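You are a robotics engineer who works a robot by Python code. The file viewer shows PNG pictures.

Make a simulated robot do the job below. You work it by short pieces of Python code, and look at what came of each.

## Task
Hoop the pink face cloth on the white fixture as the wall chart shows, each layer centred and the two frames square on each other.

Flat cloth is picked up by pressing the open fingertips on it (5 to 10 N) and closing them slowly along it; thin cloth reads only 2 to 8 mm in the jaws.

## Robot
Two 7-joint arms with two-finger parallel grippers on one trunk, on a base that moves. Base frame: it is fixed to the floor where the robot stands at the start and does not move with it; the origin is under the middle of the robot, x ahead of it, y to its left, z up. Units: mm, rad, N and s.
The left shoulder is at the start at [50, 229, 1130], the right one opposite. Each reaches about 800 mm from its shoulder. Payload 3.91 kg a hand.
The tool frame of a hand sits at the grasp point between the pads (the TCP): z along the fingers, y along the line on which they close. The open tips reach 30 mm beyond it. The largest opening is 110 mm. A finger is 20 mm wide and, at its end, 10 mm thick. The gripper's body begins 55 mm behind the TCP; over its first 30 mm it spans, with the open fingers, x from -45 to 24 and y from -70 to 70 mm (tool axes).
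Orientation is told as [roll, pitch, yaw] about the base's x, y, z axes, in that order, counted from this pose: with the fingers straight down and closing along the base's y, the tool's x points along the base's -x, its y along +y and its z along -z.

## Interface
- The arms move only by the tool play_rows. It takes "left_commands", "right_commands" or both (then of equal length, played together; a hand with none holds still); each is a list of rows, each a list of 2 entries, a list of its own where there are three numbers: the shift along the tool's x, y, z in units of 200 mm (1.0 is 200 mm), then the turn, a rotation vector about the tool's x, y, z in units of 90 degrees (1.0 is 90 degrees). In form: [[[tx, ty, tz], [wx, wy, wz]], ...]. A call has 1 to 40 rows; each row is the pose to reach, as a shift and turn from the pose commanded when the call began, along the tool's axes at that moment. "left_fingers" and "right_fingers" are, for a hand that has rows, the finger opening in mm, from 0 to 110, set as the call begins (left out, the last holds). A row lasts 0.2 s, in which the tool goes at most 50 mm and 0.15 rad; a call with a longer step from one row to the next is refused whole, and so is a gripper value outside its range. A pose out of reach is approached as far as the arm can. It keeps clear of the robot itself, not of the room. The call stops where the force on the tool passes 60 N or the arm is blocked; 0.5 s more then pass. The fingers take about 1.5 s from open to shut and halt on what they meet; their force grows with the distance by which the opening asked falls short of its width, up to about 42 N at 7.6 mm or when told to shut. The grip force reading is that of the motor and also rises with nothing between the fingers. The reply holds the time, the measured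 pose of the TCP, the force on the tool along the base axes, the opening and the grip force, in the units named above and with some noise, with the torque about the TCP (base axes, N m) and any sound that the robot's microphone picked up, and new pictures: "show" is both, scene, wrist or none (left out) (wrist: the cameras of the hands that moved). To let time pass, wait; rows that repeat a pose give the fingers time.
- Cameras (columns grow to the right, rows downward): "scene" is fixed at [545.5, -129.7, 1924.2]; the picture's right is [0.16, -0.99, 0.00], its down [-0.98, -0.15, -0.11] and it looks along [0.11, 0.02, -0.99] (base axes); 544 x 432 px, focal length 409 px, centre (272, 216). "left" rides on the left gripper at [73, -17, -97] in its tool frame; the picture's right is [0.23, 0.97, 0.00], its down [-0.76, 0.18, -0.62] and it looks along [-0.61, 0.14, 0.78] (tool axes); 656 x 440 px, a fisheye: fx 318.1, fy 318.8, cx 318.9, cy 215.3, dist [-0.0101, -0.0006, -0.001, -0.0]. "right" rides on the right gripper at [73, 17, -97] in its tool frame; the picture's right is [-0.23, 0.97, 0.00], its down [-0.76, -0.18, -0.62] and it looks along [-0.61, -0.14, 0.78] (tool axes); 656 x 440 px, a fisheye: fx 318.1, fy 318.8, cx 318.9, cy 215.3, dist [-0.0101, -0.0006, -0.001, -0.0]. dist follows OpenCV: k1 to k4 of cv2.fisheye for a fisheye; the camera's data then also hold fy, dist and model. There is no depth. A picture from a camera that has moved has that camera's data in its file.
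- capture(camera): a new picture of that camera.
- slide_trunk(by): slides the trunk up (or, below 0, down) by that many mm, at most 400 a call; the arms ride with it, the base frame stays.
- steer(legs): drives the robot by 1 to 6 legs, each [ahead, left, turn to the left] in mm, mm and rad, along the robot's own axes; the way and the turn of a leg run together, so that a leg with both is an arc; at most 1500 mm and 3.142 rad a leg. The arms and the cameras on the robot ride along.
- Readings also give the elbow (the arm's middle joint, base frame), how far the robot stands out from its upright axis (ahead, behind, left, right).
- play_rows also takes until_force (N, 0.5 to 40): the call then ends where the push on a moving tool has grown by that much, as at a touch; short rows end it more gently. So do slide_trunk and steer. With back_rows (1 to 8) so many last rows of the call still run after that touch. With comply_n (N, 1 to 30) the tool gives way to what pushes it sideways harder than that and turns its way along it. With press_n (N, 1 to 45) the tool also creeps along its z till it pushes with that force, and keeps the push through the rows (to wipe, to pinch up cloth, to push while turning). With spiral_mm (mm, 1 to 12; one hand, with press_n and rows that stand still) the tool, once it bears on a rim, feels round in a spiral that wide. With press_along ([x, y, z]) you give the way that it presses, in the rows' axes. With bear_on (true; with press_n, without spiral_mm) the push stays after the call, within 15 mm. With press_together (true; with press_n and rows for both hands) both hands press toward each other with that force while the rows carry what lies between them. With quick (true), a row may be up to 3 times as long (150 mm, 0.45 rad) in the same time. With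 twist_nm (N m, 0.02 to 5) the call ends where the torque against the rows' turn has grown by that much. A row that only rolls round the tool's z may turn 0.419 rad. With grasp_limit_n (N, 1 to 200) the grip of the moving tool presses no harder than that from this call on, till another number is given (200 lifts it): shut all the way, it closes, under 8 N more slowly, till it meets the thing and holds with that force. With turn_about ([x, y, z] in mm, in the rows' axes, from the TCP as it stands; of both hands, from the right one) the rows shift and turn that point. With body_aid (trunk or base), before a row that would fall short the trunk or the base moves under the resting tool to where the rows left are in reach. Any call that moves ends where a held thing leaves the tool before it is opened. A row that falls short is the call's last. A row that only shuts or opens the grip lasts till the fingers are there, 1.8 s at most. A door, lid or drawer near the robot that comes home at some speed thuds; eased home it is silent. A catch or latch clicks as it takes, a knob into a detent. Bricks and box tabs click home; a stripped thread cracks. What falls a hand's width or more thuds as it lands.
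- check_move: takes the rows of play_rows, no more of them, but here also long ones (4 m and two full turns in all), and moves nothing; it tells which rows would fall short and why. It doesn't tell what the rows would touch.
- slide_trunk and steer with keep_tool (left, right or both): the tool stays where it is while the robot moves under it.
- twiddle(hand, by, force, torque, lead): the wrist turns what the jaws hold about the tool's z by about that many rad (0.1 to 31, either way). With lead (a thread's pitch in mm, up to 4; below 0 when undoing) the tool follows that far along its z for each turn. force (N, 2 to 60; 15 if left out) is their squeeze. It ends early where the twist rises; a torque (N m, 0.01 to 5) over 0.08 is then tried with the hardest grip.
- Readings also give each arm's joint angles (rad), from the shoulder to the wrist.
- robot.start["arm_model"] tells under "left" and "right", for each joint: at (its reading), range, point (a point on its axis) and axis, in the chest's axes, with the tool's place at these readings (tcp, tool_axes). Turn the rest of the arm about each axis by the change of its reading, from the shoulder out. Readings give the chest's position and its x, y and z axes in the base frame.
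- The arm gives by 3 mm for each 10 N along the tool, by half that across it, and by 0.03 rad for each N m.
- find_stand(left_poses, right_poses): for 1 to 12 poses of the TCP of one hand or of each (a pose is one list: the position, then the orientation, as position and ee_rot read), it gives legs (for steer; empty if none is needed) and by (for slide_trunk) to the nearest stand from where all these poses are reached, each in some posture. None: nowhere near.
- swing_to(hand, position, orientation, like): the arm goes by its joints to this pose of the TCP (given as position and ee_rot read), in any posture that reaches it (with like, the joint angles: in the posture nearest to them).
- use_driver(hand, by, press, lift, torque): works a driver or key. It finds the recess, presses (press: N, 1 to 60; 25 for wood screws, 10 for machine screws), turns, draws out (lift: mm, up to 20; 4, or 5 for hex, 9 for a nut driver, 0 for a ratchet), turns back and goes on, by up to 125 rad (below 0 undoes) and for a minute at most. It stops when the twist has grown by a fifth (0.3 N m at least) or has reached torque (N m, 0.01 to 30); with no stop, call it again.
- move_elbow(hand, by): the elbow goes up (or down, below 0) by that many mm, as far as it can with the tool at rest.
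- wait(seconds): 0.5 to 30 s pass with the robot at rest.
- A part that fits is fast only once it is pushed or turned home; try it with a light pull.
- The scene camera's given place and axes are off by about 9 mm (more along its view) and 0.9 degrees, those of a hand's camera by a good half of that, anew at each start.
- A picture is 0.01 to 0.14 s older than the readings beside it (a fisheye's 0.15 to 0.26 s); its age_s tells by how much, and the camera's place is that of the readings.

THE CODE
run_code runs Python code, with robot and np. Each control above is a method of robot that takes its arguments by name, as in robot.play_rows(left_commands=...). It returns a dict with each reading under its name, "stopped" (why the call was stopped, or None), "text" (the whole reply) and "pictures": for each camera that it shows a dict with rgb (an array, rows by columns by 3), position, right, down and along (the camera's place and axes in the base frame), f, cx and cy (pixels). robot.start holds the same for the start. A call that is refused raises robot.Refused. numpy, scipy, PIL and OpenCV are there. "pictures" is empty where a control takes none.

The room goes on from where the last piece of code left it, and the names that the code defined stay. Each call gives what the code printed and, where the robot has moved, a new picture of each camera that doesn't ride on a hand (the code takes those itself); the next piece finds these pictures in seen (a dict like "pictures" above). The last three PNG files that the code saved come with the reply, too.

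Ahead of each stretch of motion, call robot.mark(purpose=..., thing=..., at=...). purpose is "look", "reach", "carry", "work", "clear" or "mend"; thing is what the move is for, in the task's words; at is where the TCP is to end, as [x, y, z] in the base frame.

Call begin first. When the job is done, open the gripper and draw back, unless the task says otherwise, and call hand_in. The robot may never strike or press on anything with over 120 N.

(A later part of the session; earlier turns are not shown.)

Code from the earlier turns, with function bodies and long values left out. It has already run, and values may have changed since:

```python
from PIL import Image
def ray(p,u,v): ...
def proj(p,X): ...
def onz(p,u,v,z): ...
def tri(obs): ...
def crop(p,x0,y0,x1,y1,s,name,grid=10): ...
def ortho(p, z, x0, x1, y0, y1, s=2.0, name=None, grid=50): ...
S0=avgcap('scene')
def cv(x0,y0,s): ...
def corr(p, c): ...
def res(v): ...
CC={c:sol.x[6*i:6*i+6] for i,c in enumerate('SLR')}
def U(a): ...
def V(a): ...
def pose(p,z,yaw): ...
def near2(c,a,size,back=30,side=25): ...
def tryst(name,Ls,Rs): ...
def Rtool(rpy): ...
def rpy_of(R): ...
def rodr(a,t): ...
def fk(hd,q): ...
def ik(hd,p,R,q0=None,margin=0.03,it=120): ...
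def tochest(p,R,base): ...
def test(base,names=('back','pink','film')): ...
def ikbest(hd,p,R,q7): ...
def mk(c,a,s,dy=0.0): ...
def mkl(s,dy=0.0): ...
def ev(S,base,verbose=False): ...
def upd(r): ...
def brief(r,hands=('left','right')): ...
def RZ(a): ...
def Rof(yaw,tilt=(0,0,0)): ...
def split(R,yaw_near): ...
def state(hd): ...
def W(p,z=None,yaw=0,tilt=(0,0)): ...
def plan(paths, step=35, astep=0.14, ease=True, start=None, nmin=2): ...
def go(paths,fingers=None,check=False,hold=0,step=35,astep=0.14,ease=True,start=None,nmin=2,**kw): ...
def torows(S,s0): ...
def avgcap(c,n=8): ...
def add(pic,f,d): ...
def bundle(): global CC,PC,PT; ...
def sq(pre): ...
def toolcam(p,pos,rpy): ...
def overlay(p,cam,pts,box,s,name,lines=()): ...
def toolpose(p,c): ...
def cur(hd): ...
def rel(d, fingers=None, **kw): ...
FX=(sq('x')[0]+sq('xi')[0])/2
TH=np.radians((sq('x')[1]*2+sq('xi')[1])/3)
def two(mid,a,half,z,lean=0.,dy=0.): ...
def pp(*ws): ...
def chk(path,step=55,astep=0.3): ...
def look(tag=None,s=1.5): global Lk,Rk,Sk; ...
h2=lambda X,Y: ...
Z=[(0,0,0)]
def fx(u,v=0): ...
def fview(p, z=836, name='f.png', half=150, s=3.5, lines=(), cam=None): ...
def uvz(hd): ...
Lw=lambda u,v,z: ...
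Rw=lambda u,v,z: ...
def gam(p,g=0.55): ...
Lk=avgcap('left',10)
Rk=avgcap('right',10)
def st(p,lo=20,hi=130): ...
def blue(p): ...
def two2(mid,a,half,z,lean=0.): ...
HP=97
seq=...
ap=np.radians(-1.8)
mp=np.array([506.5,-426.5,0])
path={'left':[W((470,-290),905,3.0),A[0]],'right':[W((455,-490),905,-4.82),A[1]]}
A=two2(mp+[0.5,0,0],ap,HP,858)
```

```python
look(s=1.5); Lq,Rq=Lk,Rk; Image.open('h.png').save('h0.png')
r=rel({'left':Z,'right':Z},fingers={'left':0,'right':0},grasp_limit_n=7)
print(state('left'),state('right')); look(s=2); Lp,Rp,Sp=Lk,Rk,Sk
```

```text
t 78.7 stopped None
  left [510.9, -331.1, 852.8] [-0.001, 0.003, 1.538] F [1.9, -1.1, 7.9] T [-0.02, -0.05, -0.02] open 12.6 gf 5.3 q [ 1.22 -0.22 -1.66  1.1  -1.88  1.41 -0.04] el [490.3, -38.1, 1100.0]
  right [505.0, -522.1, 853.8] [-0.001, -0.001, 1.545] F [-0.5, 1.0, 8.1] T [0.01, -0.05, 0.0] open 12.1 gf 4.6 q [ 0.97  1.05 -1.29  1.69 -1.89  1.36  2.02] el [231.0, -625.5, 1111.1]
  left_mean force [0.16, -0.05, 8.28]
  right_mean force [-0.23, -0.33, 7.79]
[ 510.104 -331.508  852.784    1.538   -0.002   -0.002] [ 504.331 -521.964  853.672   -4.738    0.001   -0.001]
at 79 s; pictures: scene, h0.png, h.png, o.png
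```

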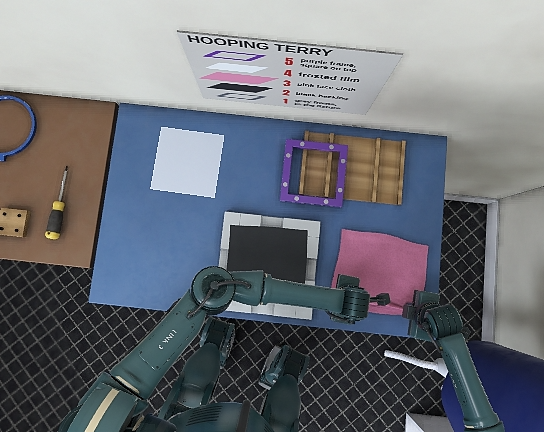

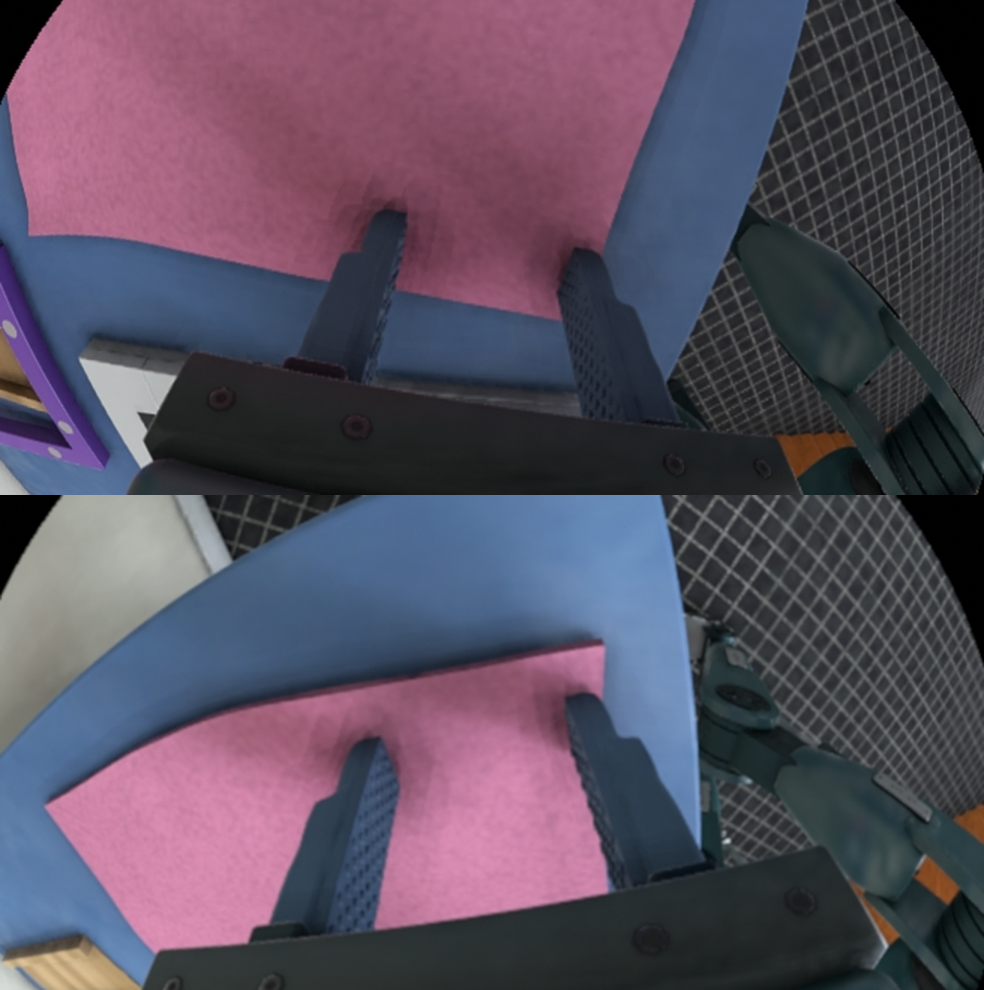

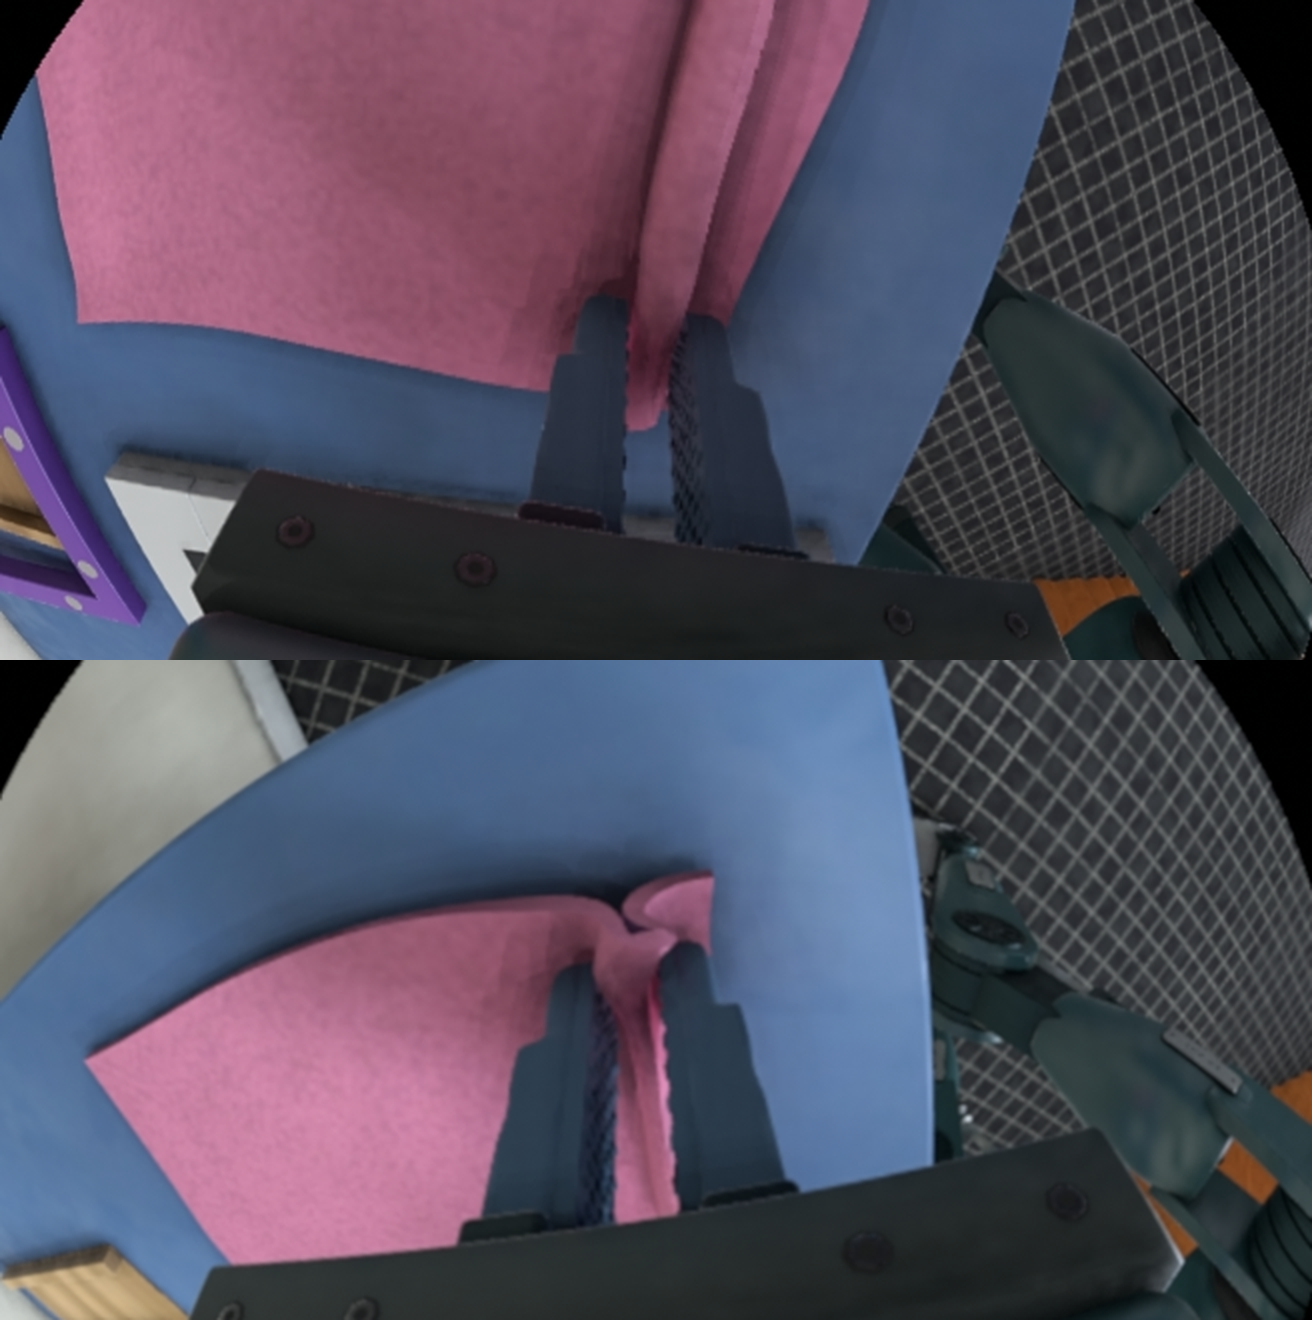

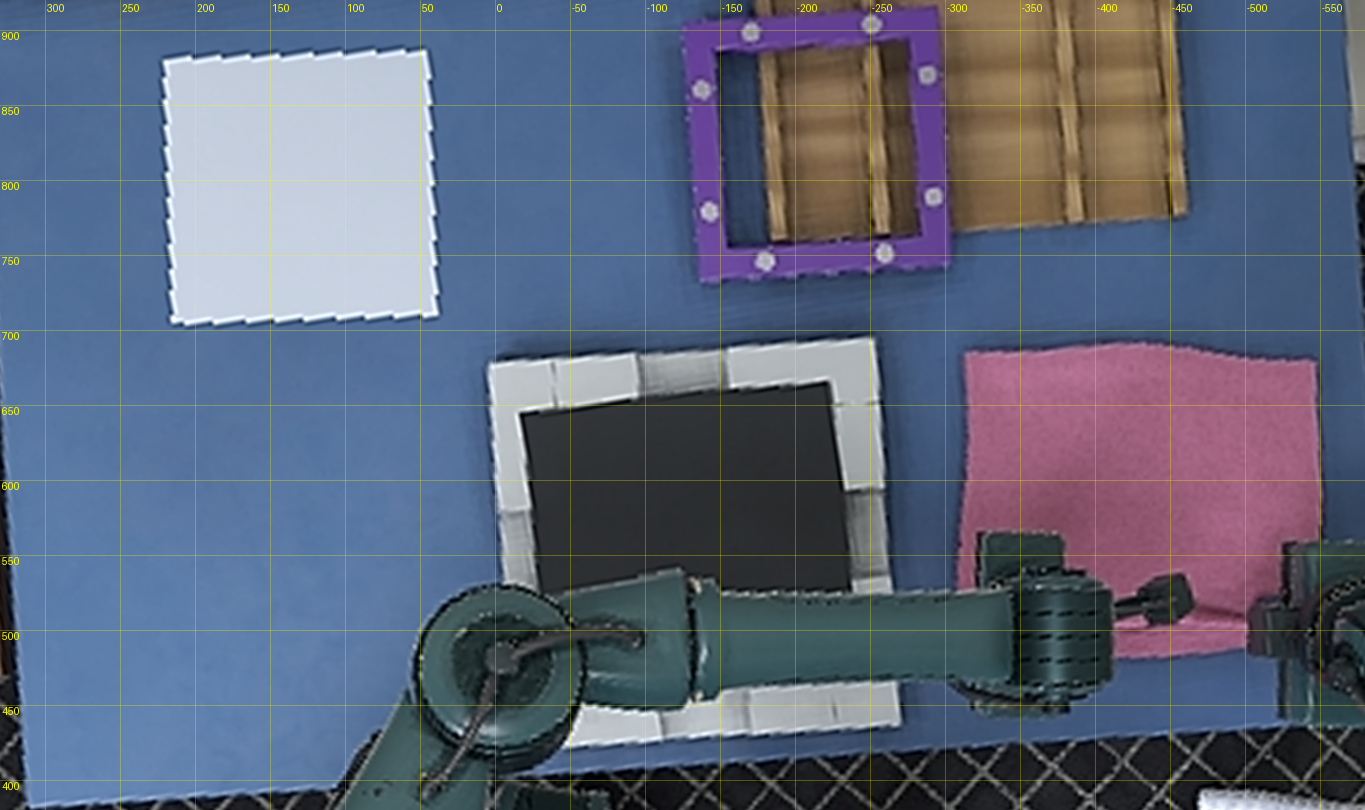

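```python
def pinkmask(im):
    a=im.astype(int); return (a[...,0]>a[...,1]+30)&(a[...,0]>a[...,2]+10)&(a[...,2]>a[...,1]+10)
im=ortho(corr(S0,CC['S']),825,440,730,-580,-280,2); m=pinkmask(im); ii,jj=np.nonzero(m); cpk=np.array([730-(ii.mean()+.5)/2,-280-(jj.mean()+.5)/2,0]); print('centroid at start',cpk,np.sqrt(m.sum())/2)
im2=ortho(corr(Sp,CC['S']),825,440,730,-580,-280,2); m2=pinkmask(im2)
sh=np.median([(np.argmax(m2[:,j])-np.argmax(m[:,j]))/2 for j in range(90,500)]); print('shift',sh)
sl,sr=state('left'),state('right'); mid=(sl[:3]+sr[:3])/2; HP=np.linalg.norm(sl[:2]-sr[:2])/2; ap=np.arctan2(*(sl[:2]-sr[:2])[::-1])-np.pi/2
offp=RZ(-ap)@(cpk-[sh,0,0]-mid); print(mid,HP,np.degrees(ap),offp)
B=two2(mid+U(ap)*115+V(ap)*15,ap,HP,1072)
path=pp(two2(mid+U(ap)*6,ap,HP,895),two2(mid+U(ap)*40,ap,HP,975),B)
r=go(path,check=True,step=24)
if 'short' not in r['text']:
    robot.mark(purpose='carry',thing='pink face cloth',at=[float(B[0][0]),float(B[0][1]),1072])
    go(path,step=24,fingers={'left':0,'right':0},grasp_limit_n=10); look(s=2)
```

```text
centroid at start [ 588.555 -432.199    0.   ] 235.9268954570462
shift 20.5
[ 507.217 -426.736  853.228] 95.27152525799278 -1.7359352069859328 [  60.975   -3.617 -853.228]
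12 rows: every row is in reach
t 81.5 stopped None
  left [627.8, -321.6, 1065.8] [0.009, -0.002, 1.537] F [0.5, -0.4, -1.0] T [0.01, 0.03, 0.03] open 11.2 gf 7.0 q [ 1.61 -0.26 -1.41  0.74 -1.65  1.71 -0.41] el [503.3, -52.4, 1218.0]
  right [622.7, -513.5, 1068.3] [0.001, -0.002, 1.539] F [0.6, 0.4, -0.2] T [0.01, 0.03, -0.03] open 7.0 gf 14.6 q [ 1.44  0.73 -1.15  1.28 -1.76  1.85  1.91] el [343.7, -586.4, 1178.4]
at 83 s; pictures: scene, h.png, o.png
```

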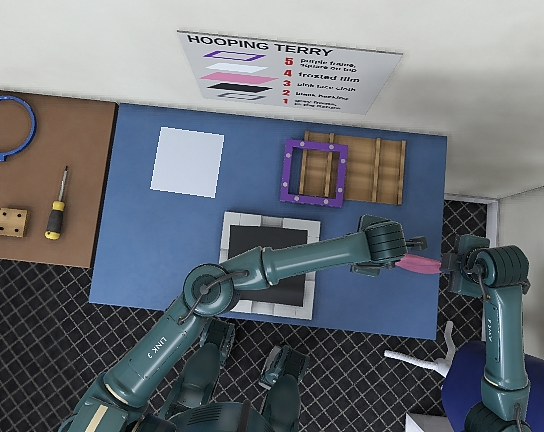

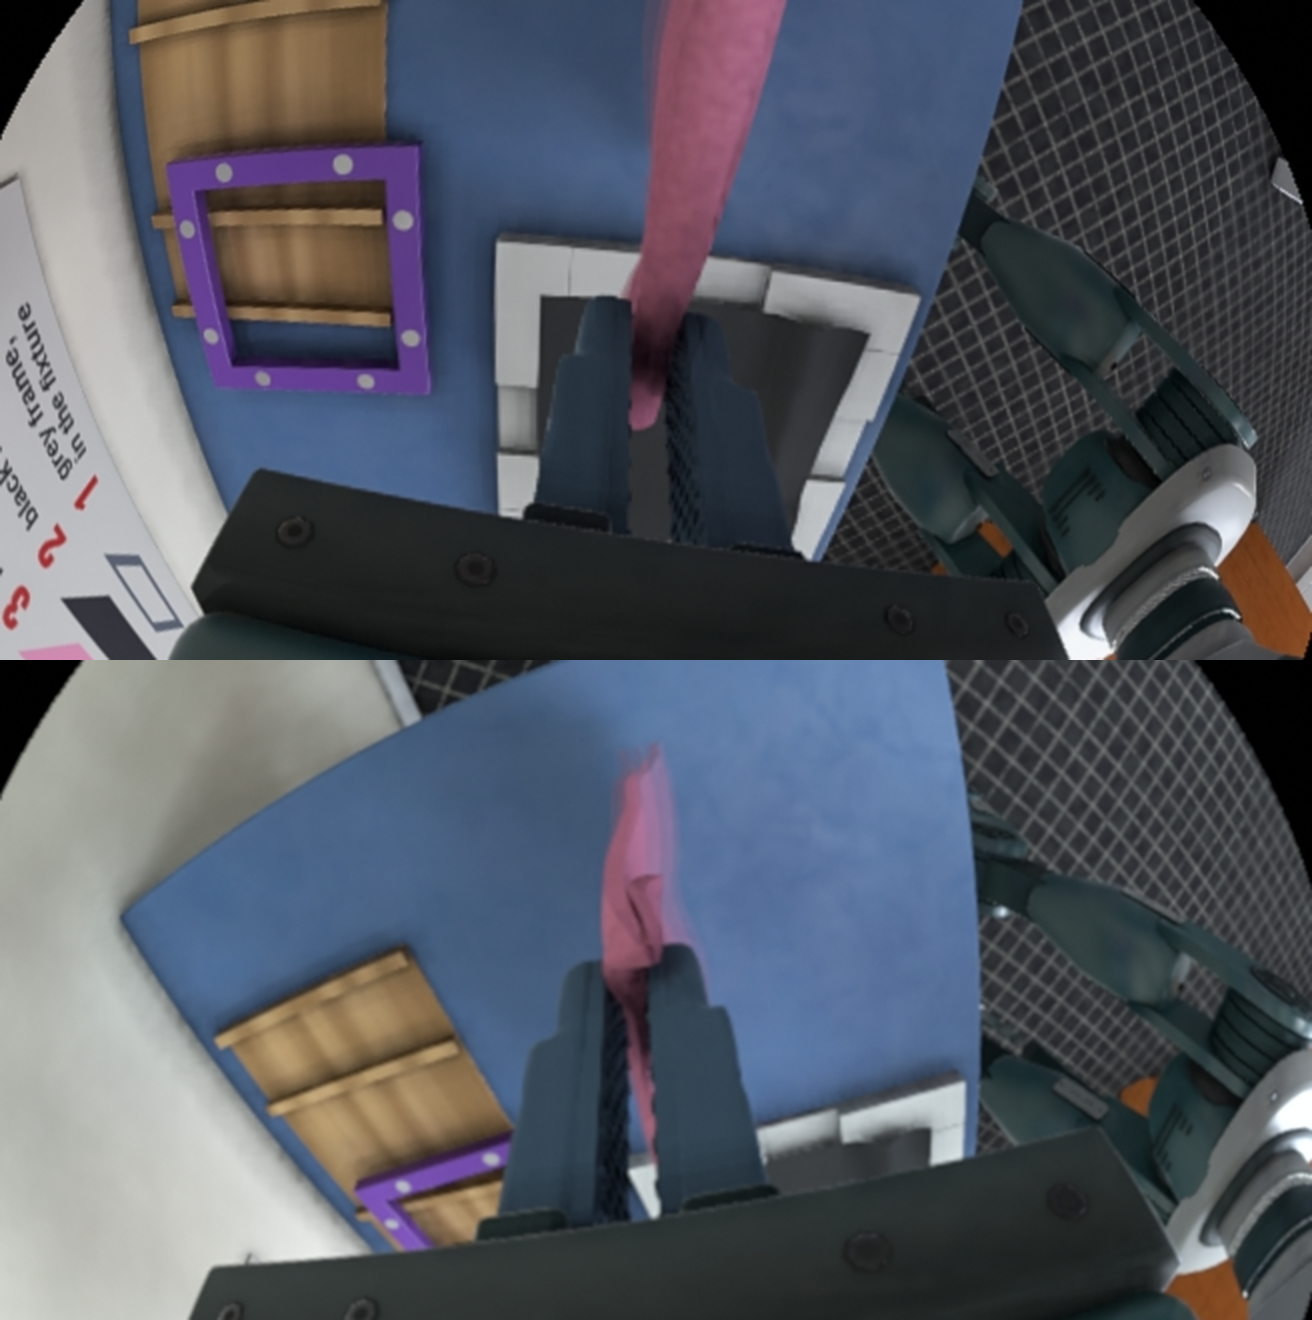

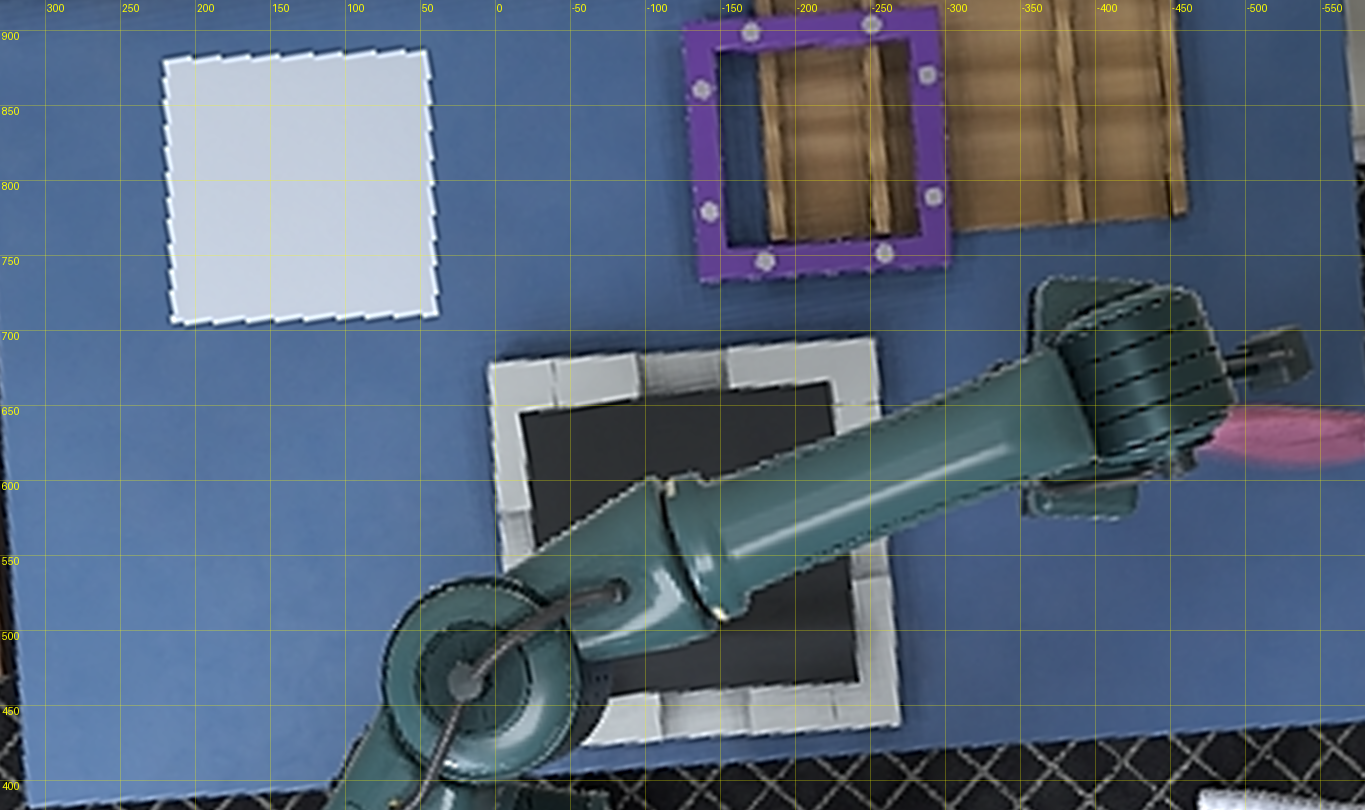

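```python
VP=3.6
T=lambda u,z,v=VP,lean=0.:two2(fx(u,v),TH,HP,z,lean)
p1=pp(two2(fx(95,-150),(ap+TH)/2,HP,1072),T(126,1068))
p2=pp(T(122,1046),T(100,1028),T(50,982),T(0,940),T(-38,910))
chk({hd:p1[hd]+p2[hd]+pp(T(-55,890),T(-50,869),T(-83,869))[hd] for hd in p1},step=25)
r=go(p1,check=True,step=24)
if 'short' not in r['text']:
    robot.mark(purpose='carry',thing='pink face cloth',at=[float(p1['left'][-1][0]),float(p1['left'][-1][1]),1068])
    go(p1,step=24); print(uvz('left'),uvz('right')); look(s=2)
```

```text
26 every row is in reach
14 rows: every row is in reach
t 89.2 stopped None
  left [673.9, -25.2, 1070.3] [-0.002, -0.003, 1.637] F [-0.1, -0.3, -0.2] T [0.0, 0.01, 0.0] open 11.1 gf 7.0 q [ 1.51  0.66 -1.32  1.56 -1.63  1.78 -0.42] el [519.0, 225.4, 1197.4]
  right [684.6, -215.0, 1068.3] [-0.001, 0.003, 1.633] F [0.4, 0.8, 0.5] T [-0.02, 0.0, -0.02] open 7.0 gf 14.5 q [ 1.54  0.02 -1.31  0.96 -1.75  1.76  2.22] el [447.1, -396.4, 1203.6]
[ 122.938   99.942 1070.332] [ 121.988  -90.577 1068.023]
at 90 s; pictures: scene, h.png, o.png
```

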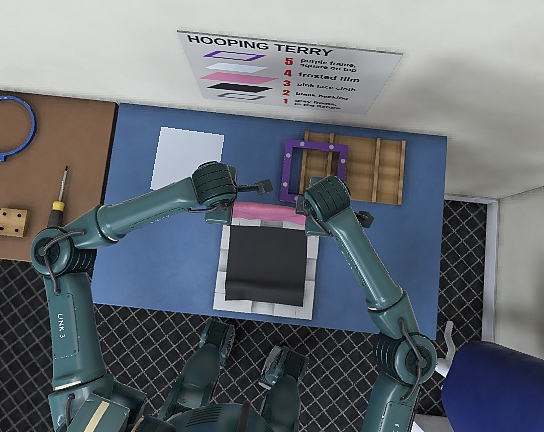

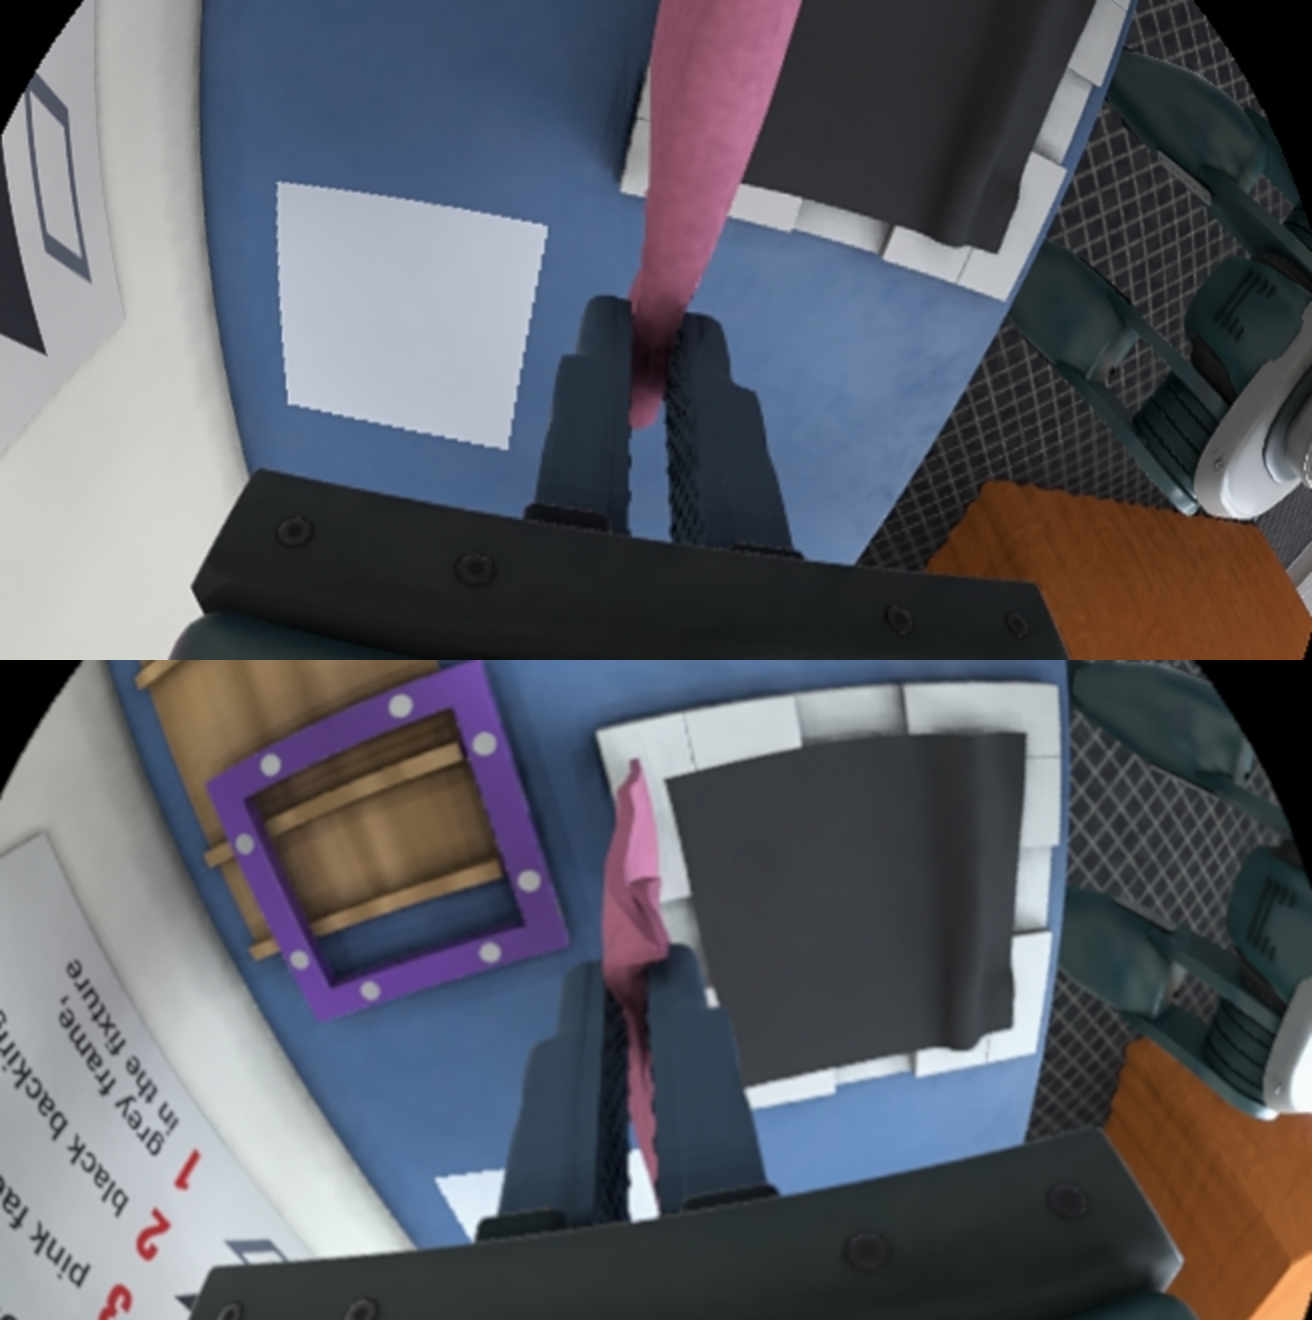

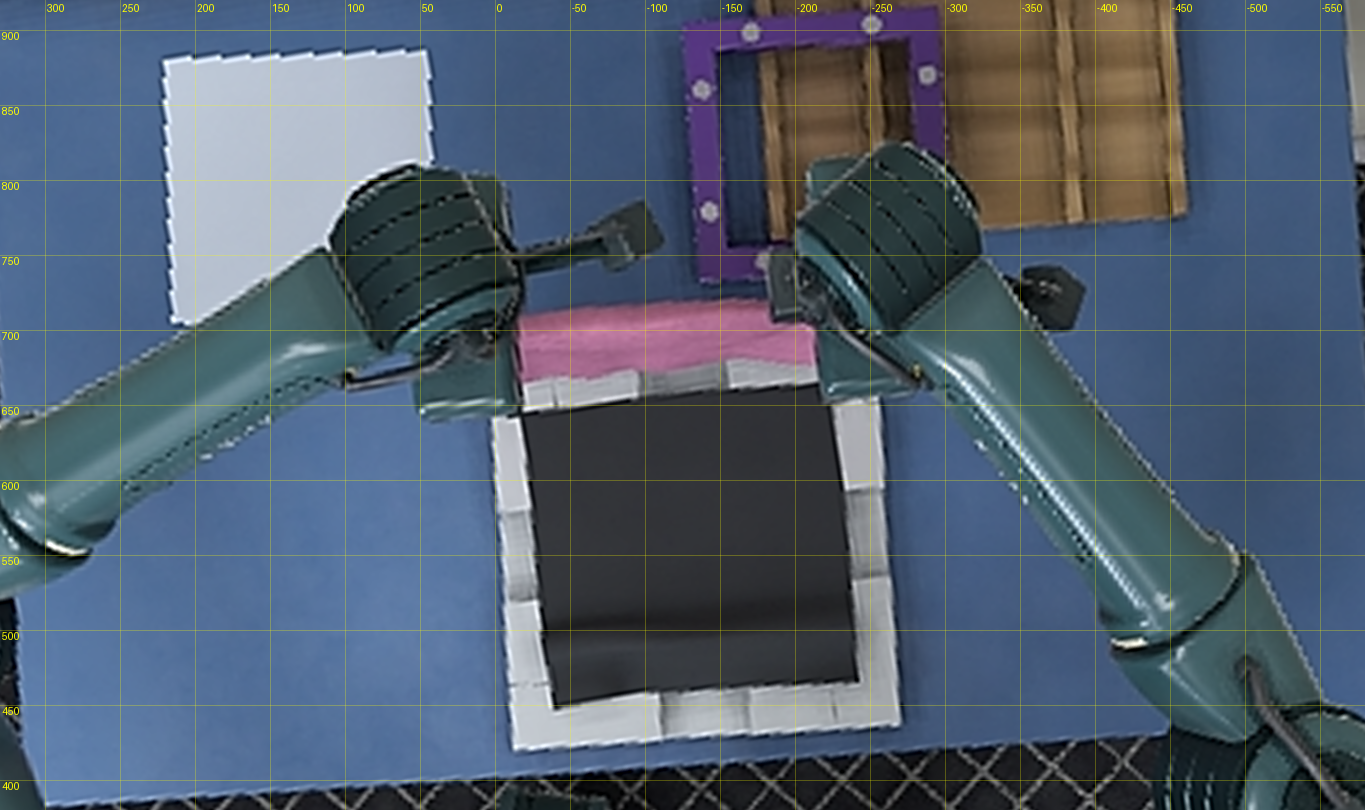

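```python
c=corr(Rk,CC['R']); d=ray(c,*h2(637,100)); o=c['position']
for vv in (-112,-118,-124):
    t=(vv-(o-FX)@V(TH))/(d@V(TH)); X=o+d*t; print(vv,(RZ(-TH)@(X-FX))[:2].round(1),X[2].round(1))
p2=pp(T(127,1054),T(118,1040),T(98,1024),T(50,980),T(0,939),T(-36,911))
robot.mark(purpose='carry',thing='pink face cloth',at=[float(p2['left'][-1][0]),float(p2['left'][-1][1]),911])
go(p2,step=16); print(uvz('left'),uvz('right')); look(s=2); fview(Sk,z=840,lines=(119,))
```

```text
-112 [ 116.2 -112. ] 847.7
-118 [ 115.2 -118. ] 887.1
-124 [ 114.1 -124. ] 926.6
t 93.6 stopped None
  left [518.8, -34.8, 912.9] [-0.004, 0.005, 1.639] F [0.3, 0.9, -0.2] T [-0.01, 0.01, 0.01] open 11.1 gf 7.4 q [ 1.16  0.78 -1.48  2.11 -1.93  1.54  0.02] el [483.3, 262.7, 1116.0]
  right [530.2, -228.6, 909.6] [0.004, -0.005, 1.642] F [0.0, -0.4, -0.1] T [-0.02, 0.04, -0.01] open 7.0 gf 13.8 q [ 1.18  0.38 -1.46  1.75 -1.93  1.59  2.65] el [392.9, -491.6, 1098.5]
[-33.814  98.98  912.739] [-34.017 -92.885 909.305]
at 94 s; pictures: scene, h.png, o.png, f.png
```

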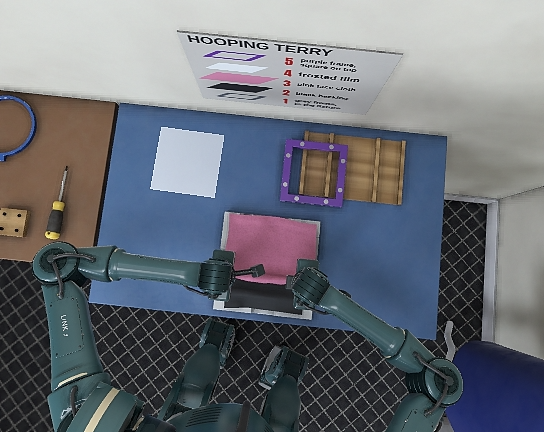

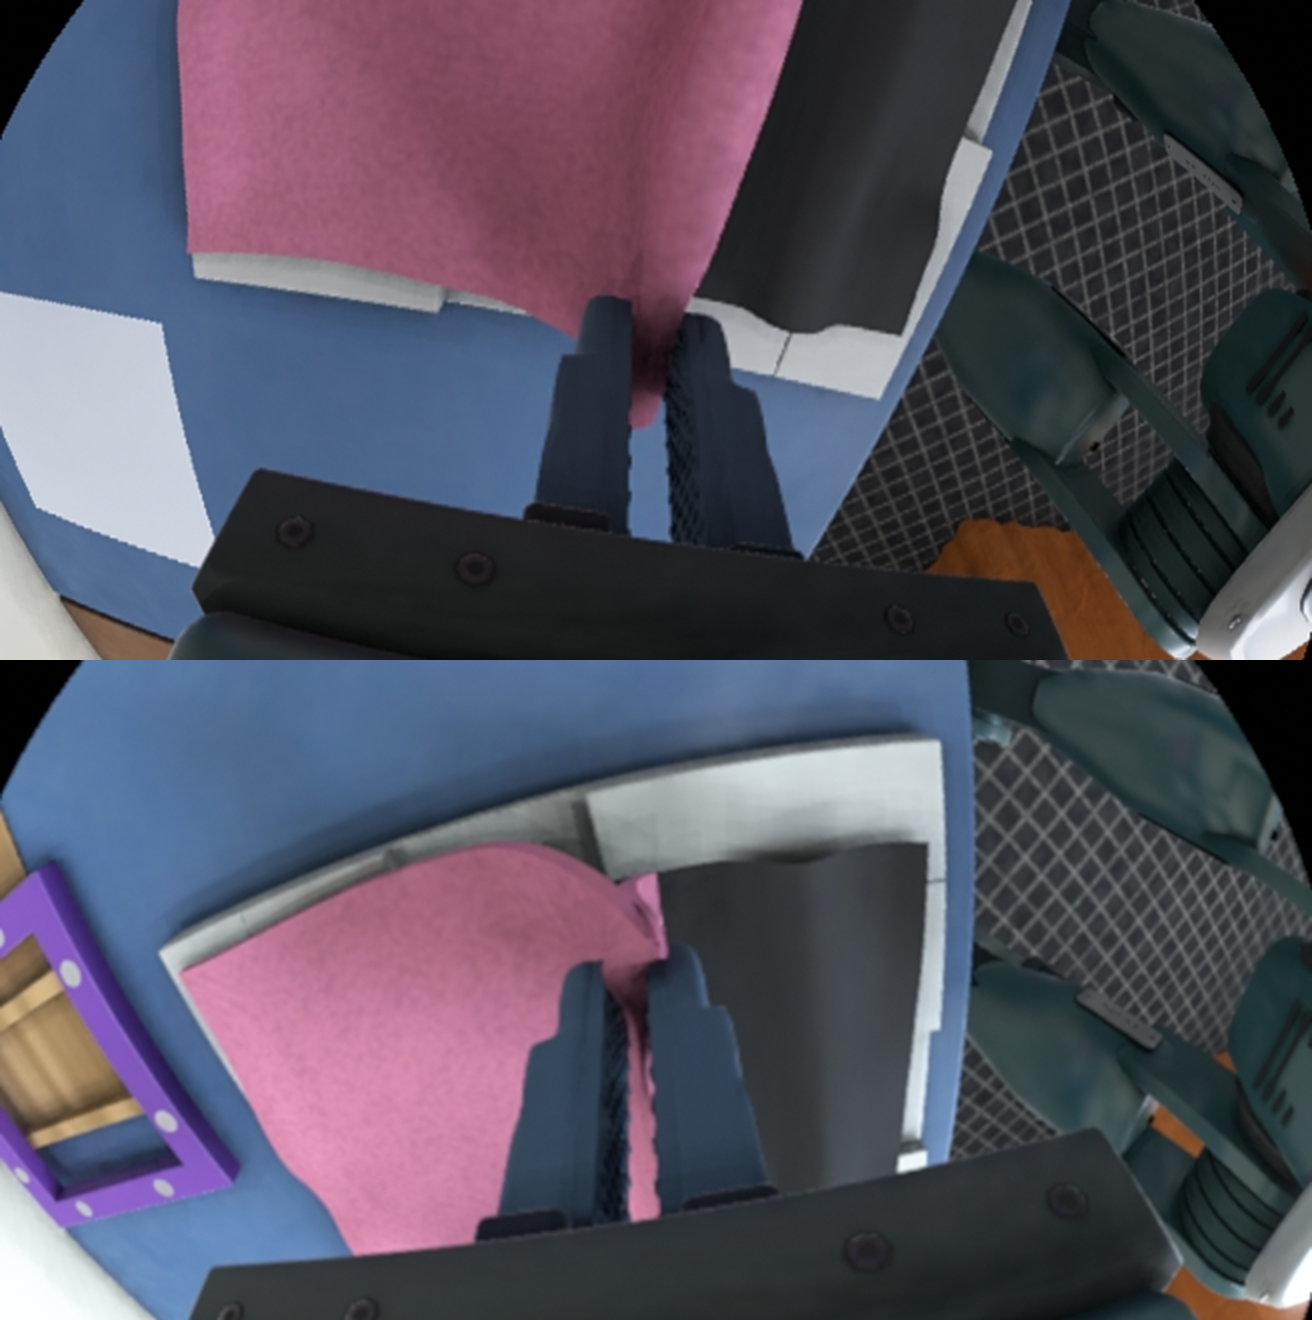

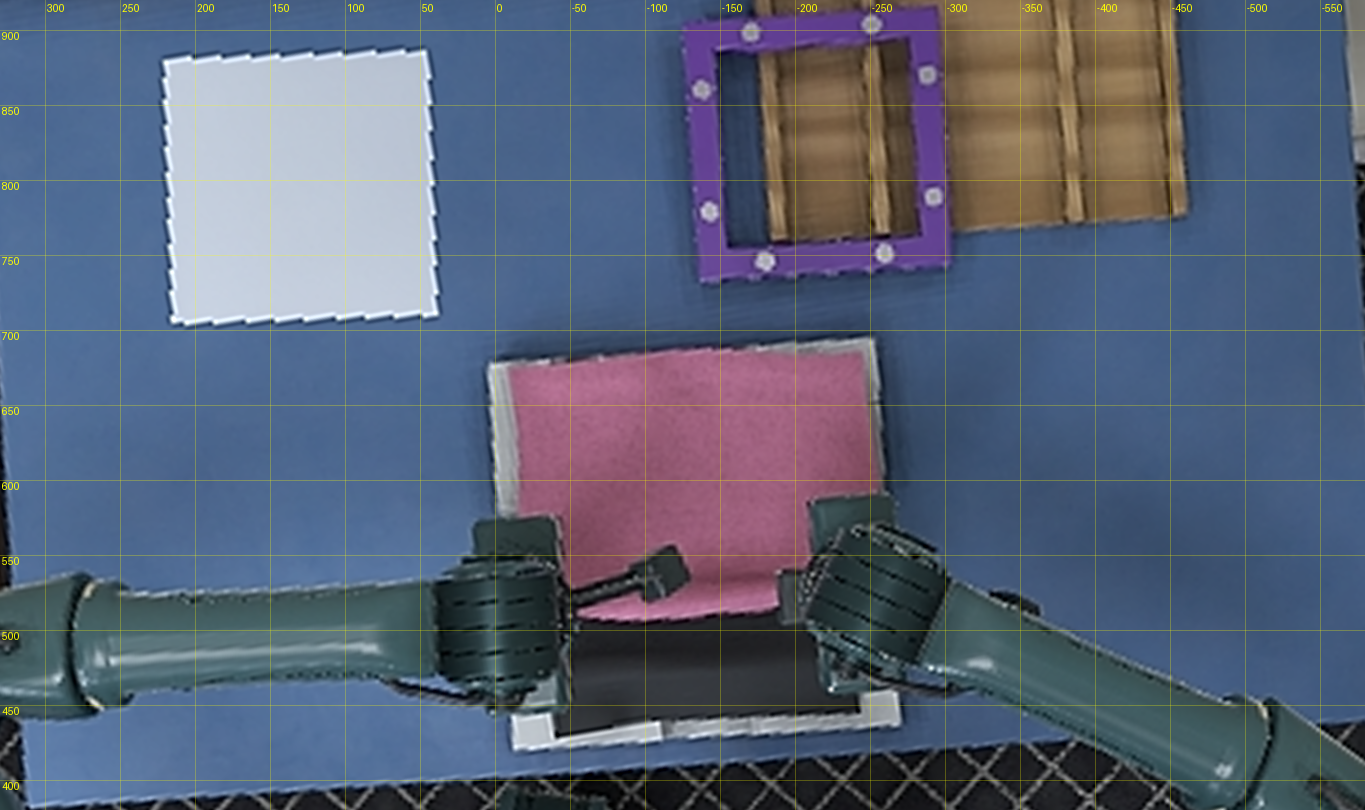

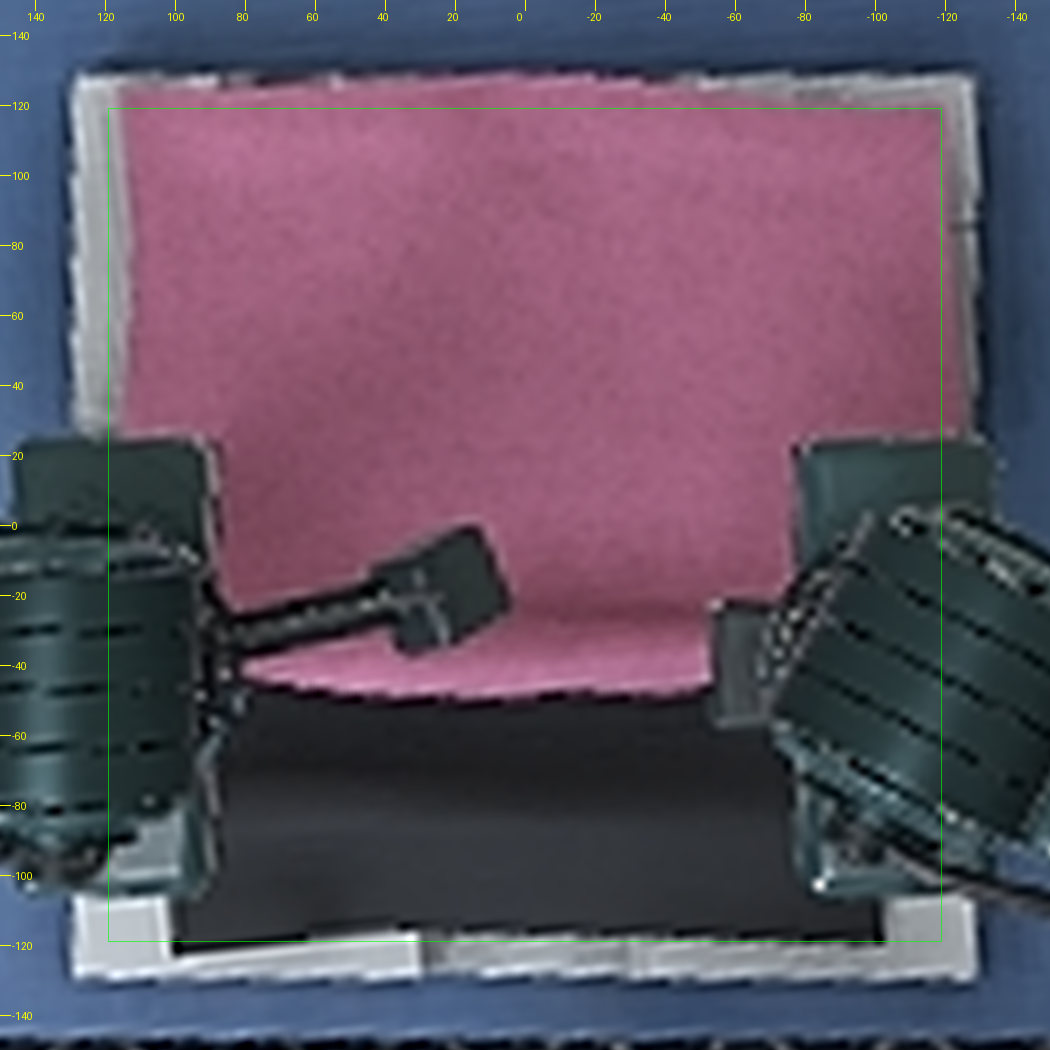

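```python
p3=pp(T(-5,940),T(40,982),T(78,1020),T(100,1046))
robot.mark(purpose='mend',thing='pink face cloth',at=[float(p3['left'][-1][0]),float(p3['left'][-1][1]),1046])
go(p3,step=18); print(uvz('left'),uvz('right')); look(s=2); fview(Sk,z=837,lines=(104,119))
```

```text
t 97.3 stopped None
  left [652.3, -28.7, 1045.2] [-0.003, 0.004, 1.636] F [0.4, -0.7, -0.8] T [0.01, -0.01, 0.01] open 11.1 gf 7.0 q [ 1.44  0.69 -1.31  1.66 -1.66  1.75 -0.35] el [513.6, 232.5, 1183.8]
  right [661.9, -215.1, 1046.6] [-0.004, 0.001, 1.641] F [0.5, -0.4, 0.2] T [0.0, 0.01, -0.02] open 7.0 gf 14.1 q [ 1.48  0.09 -1.32  1.13 -1.76  1.75  2.31] el [445.2, -416.1, 1189.0]
[ 100.644   98.189 1044.628] [  98.201  -87.311 1047.086]
at 97 s; pictures: scene, h.png, o.png, f.png
```

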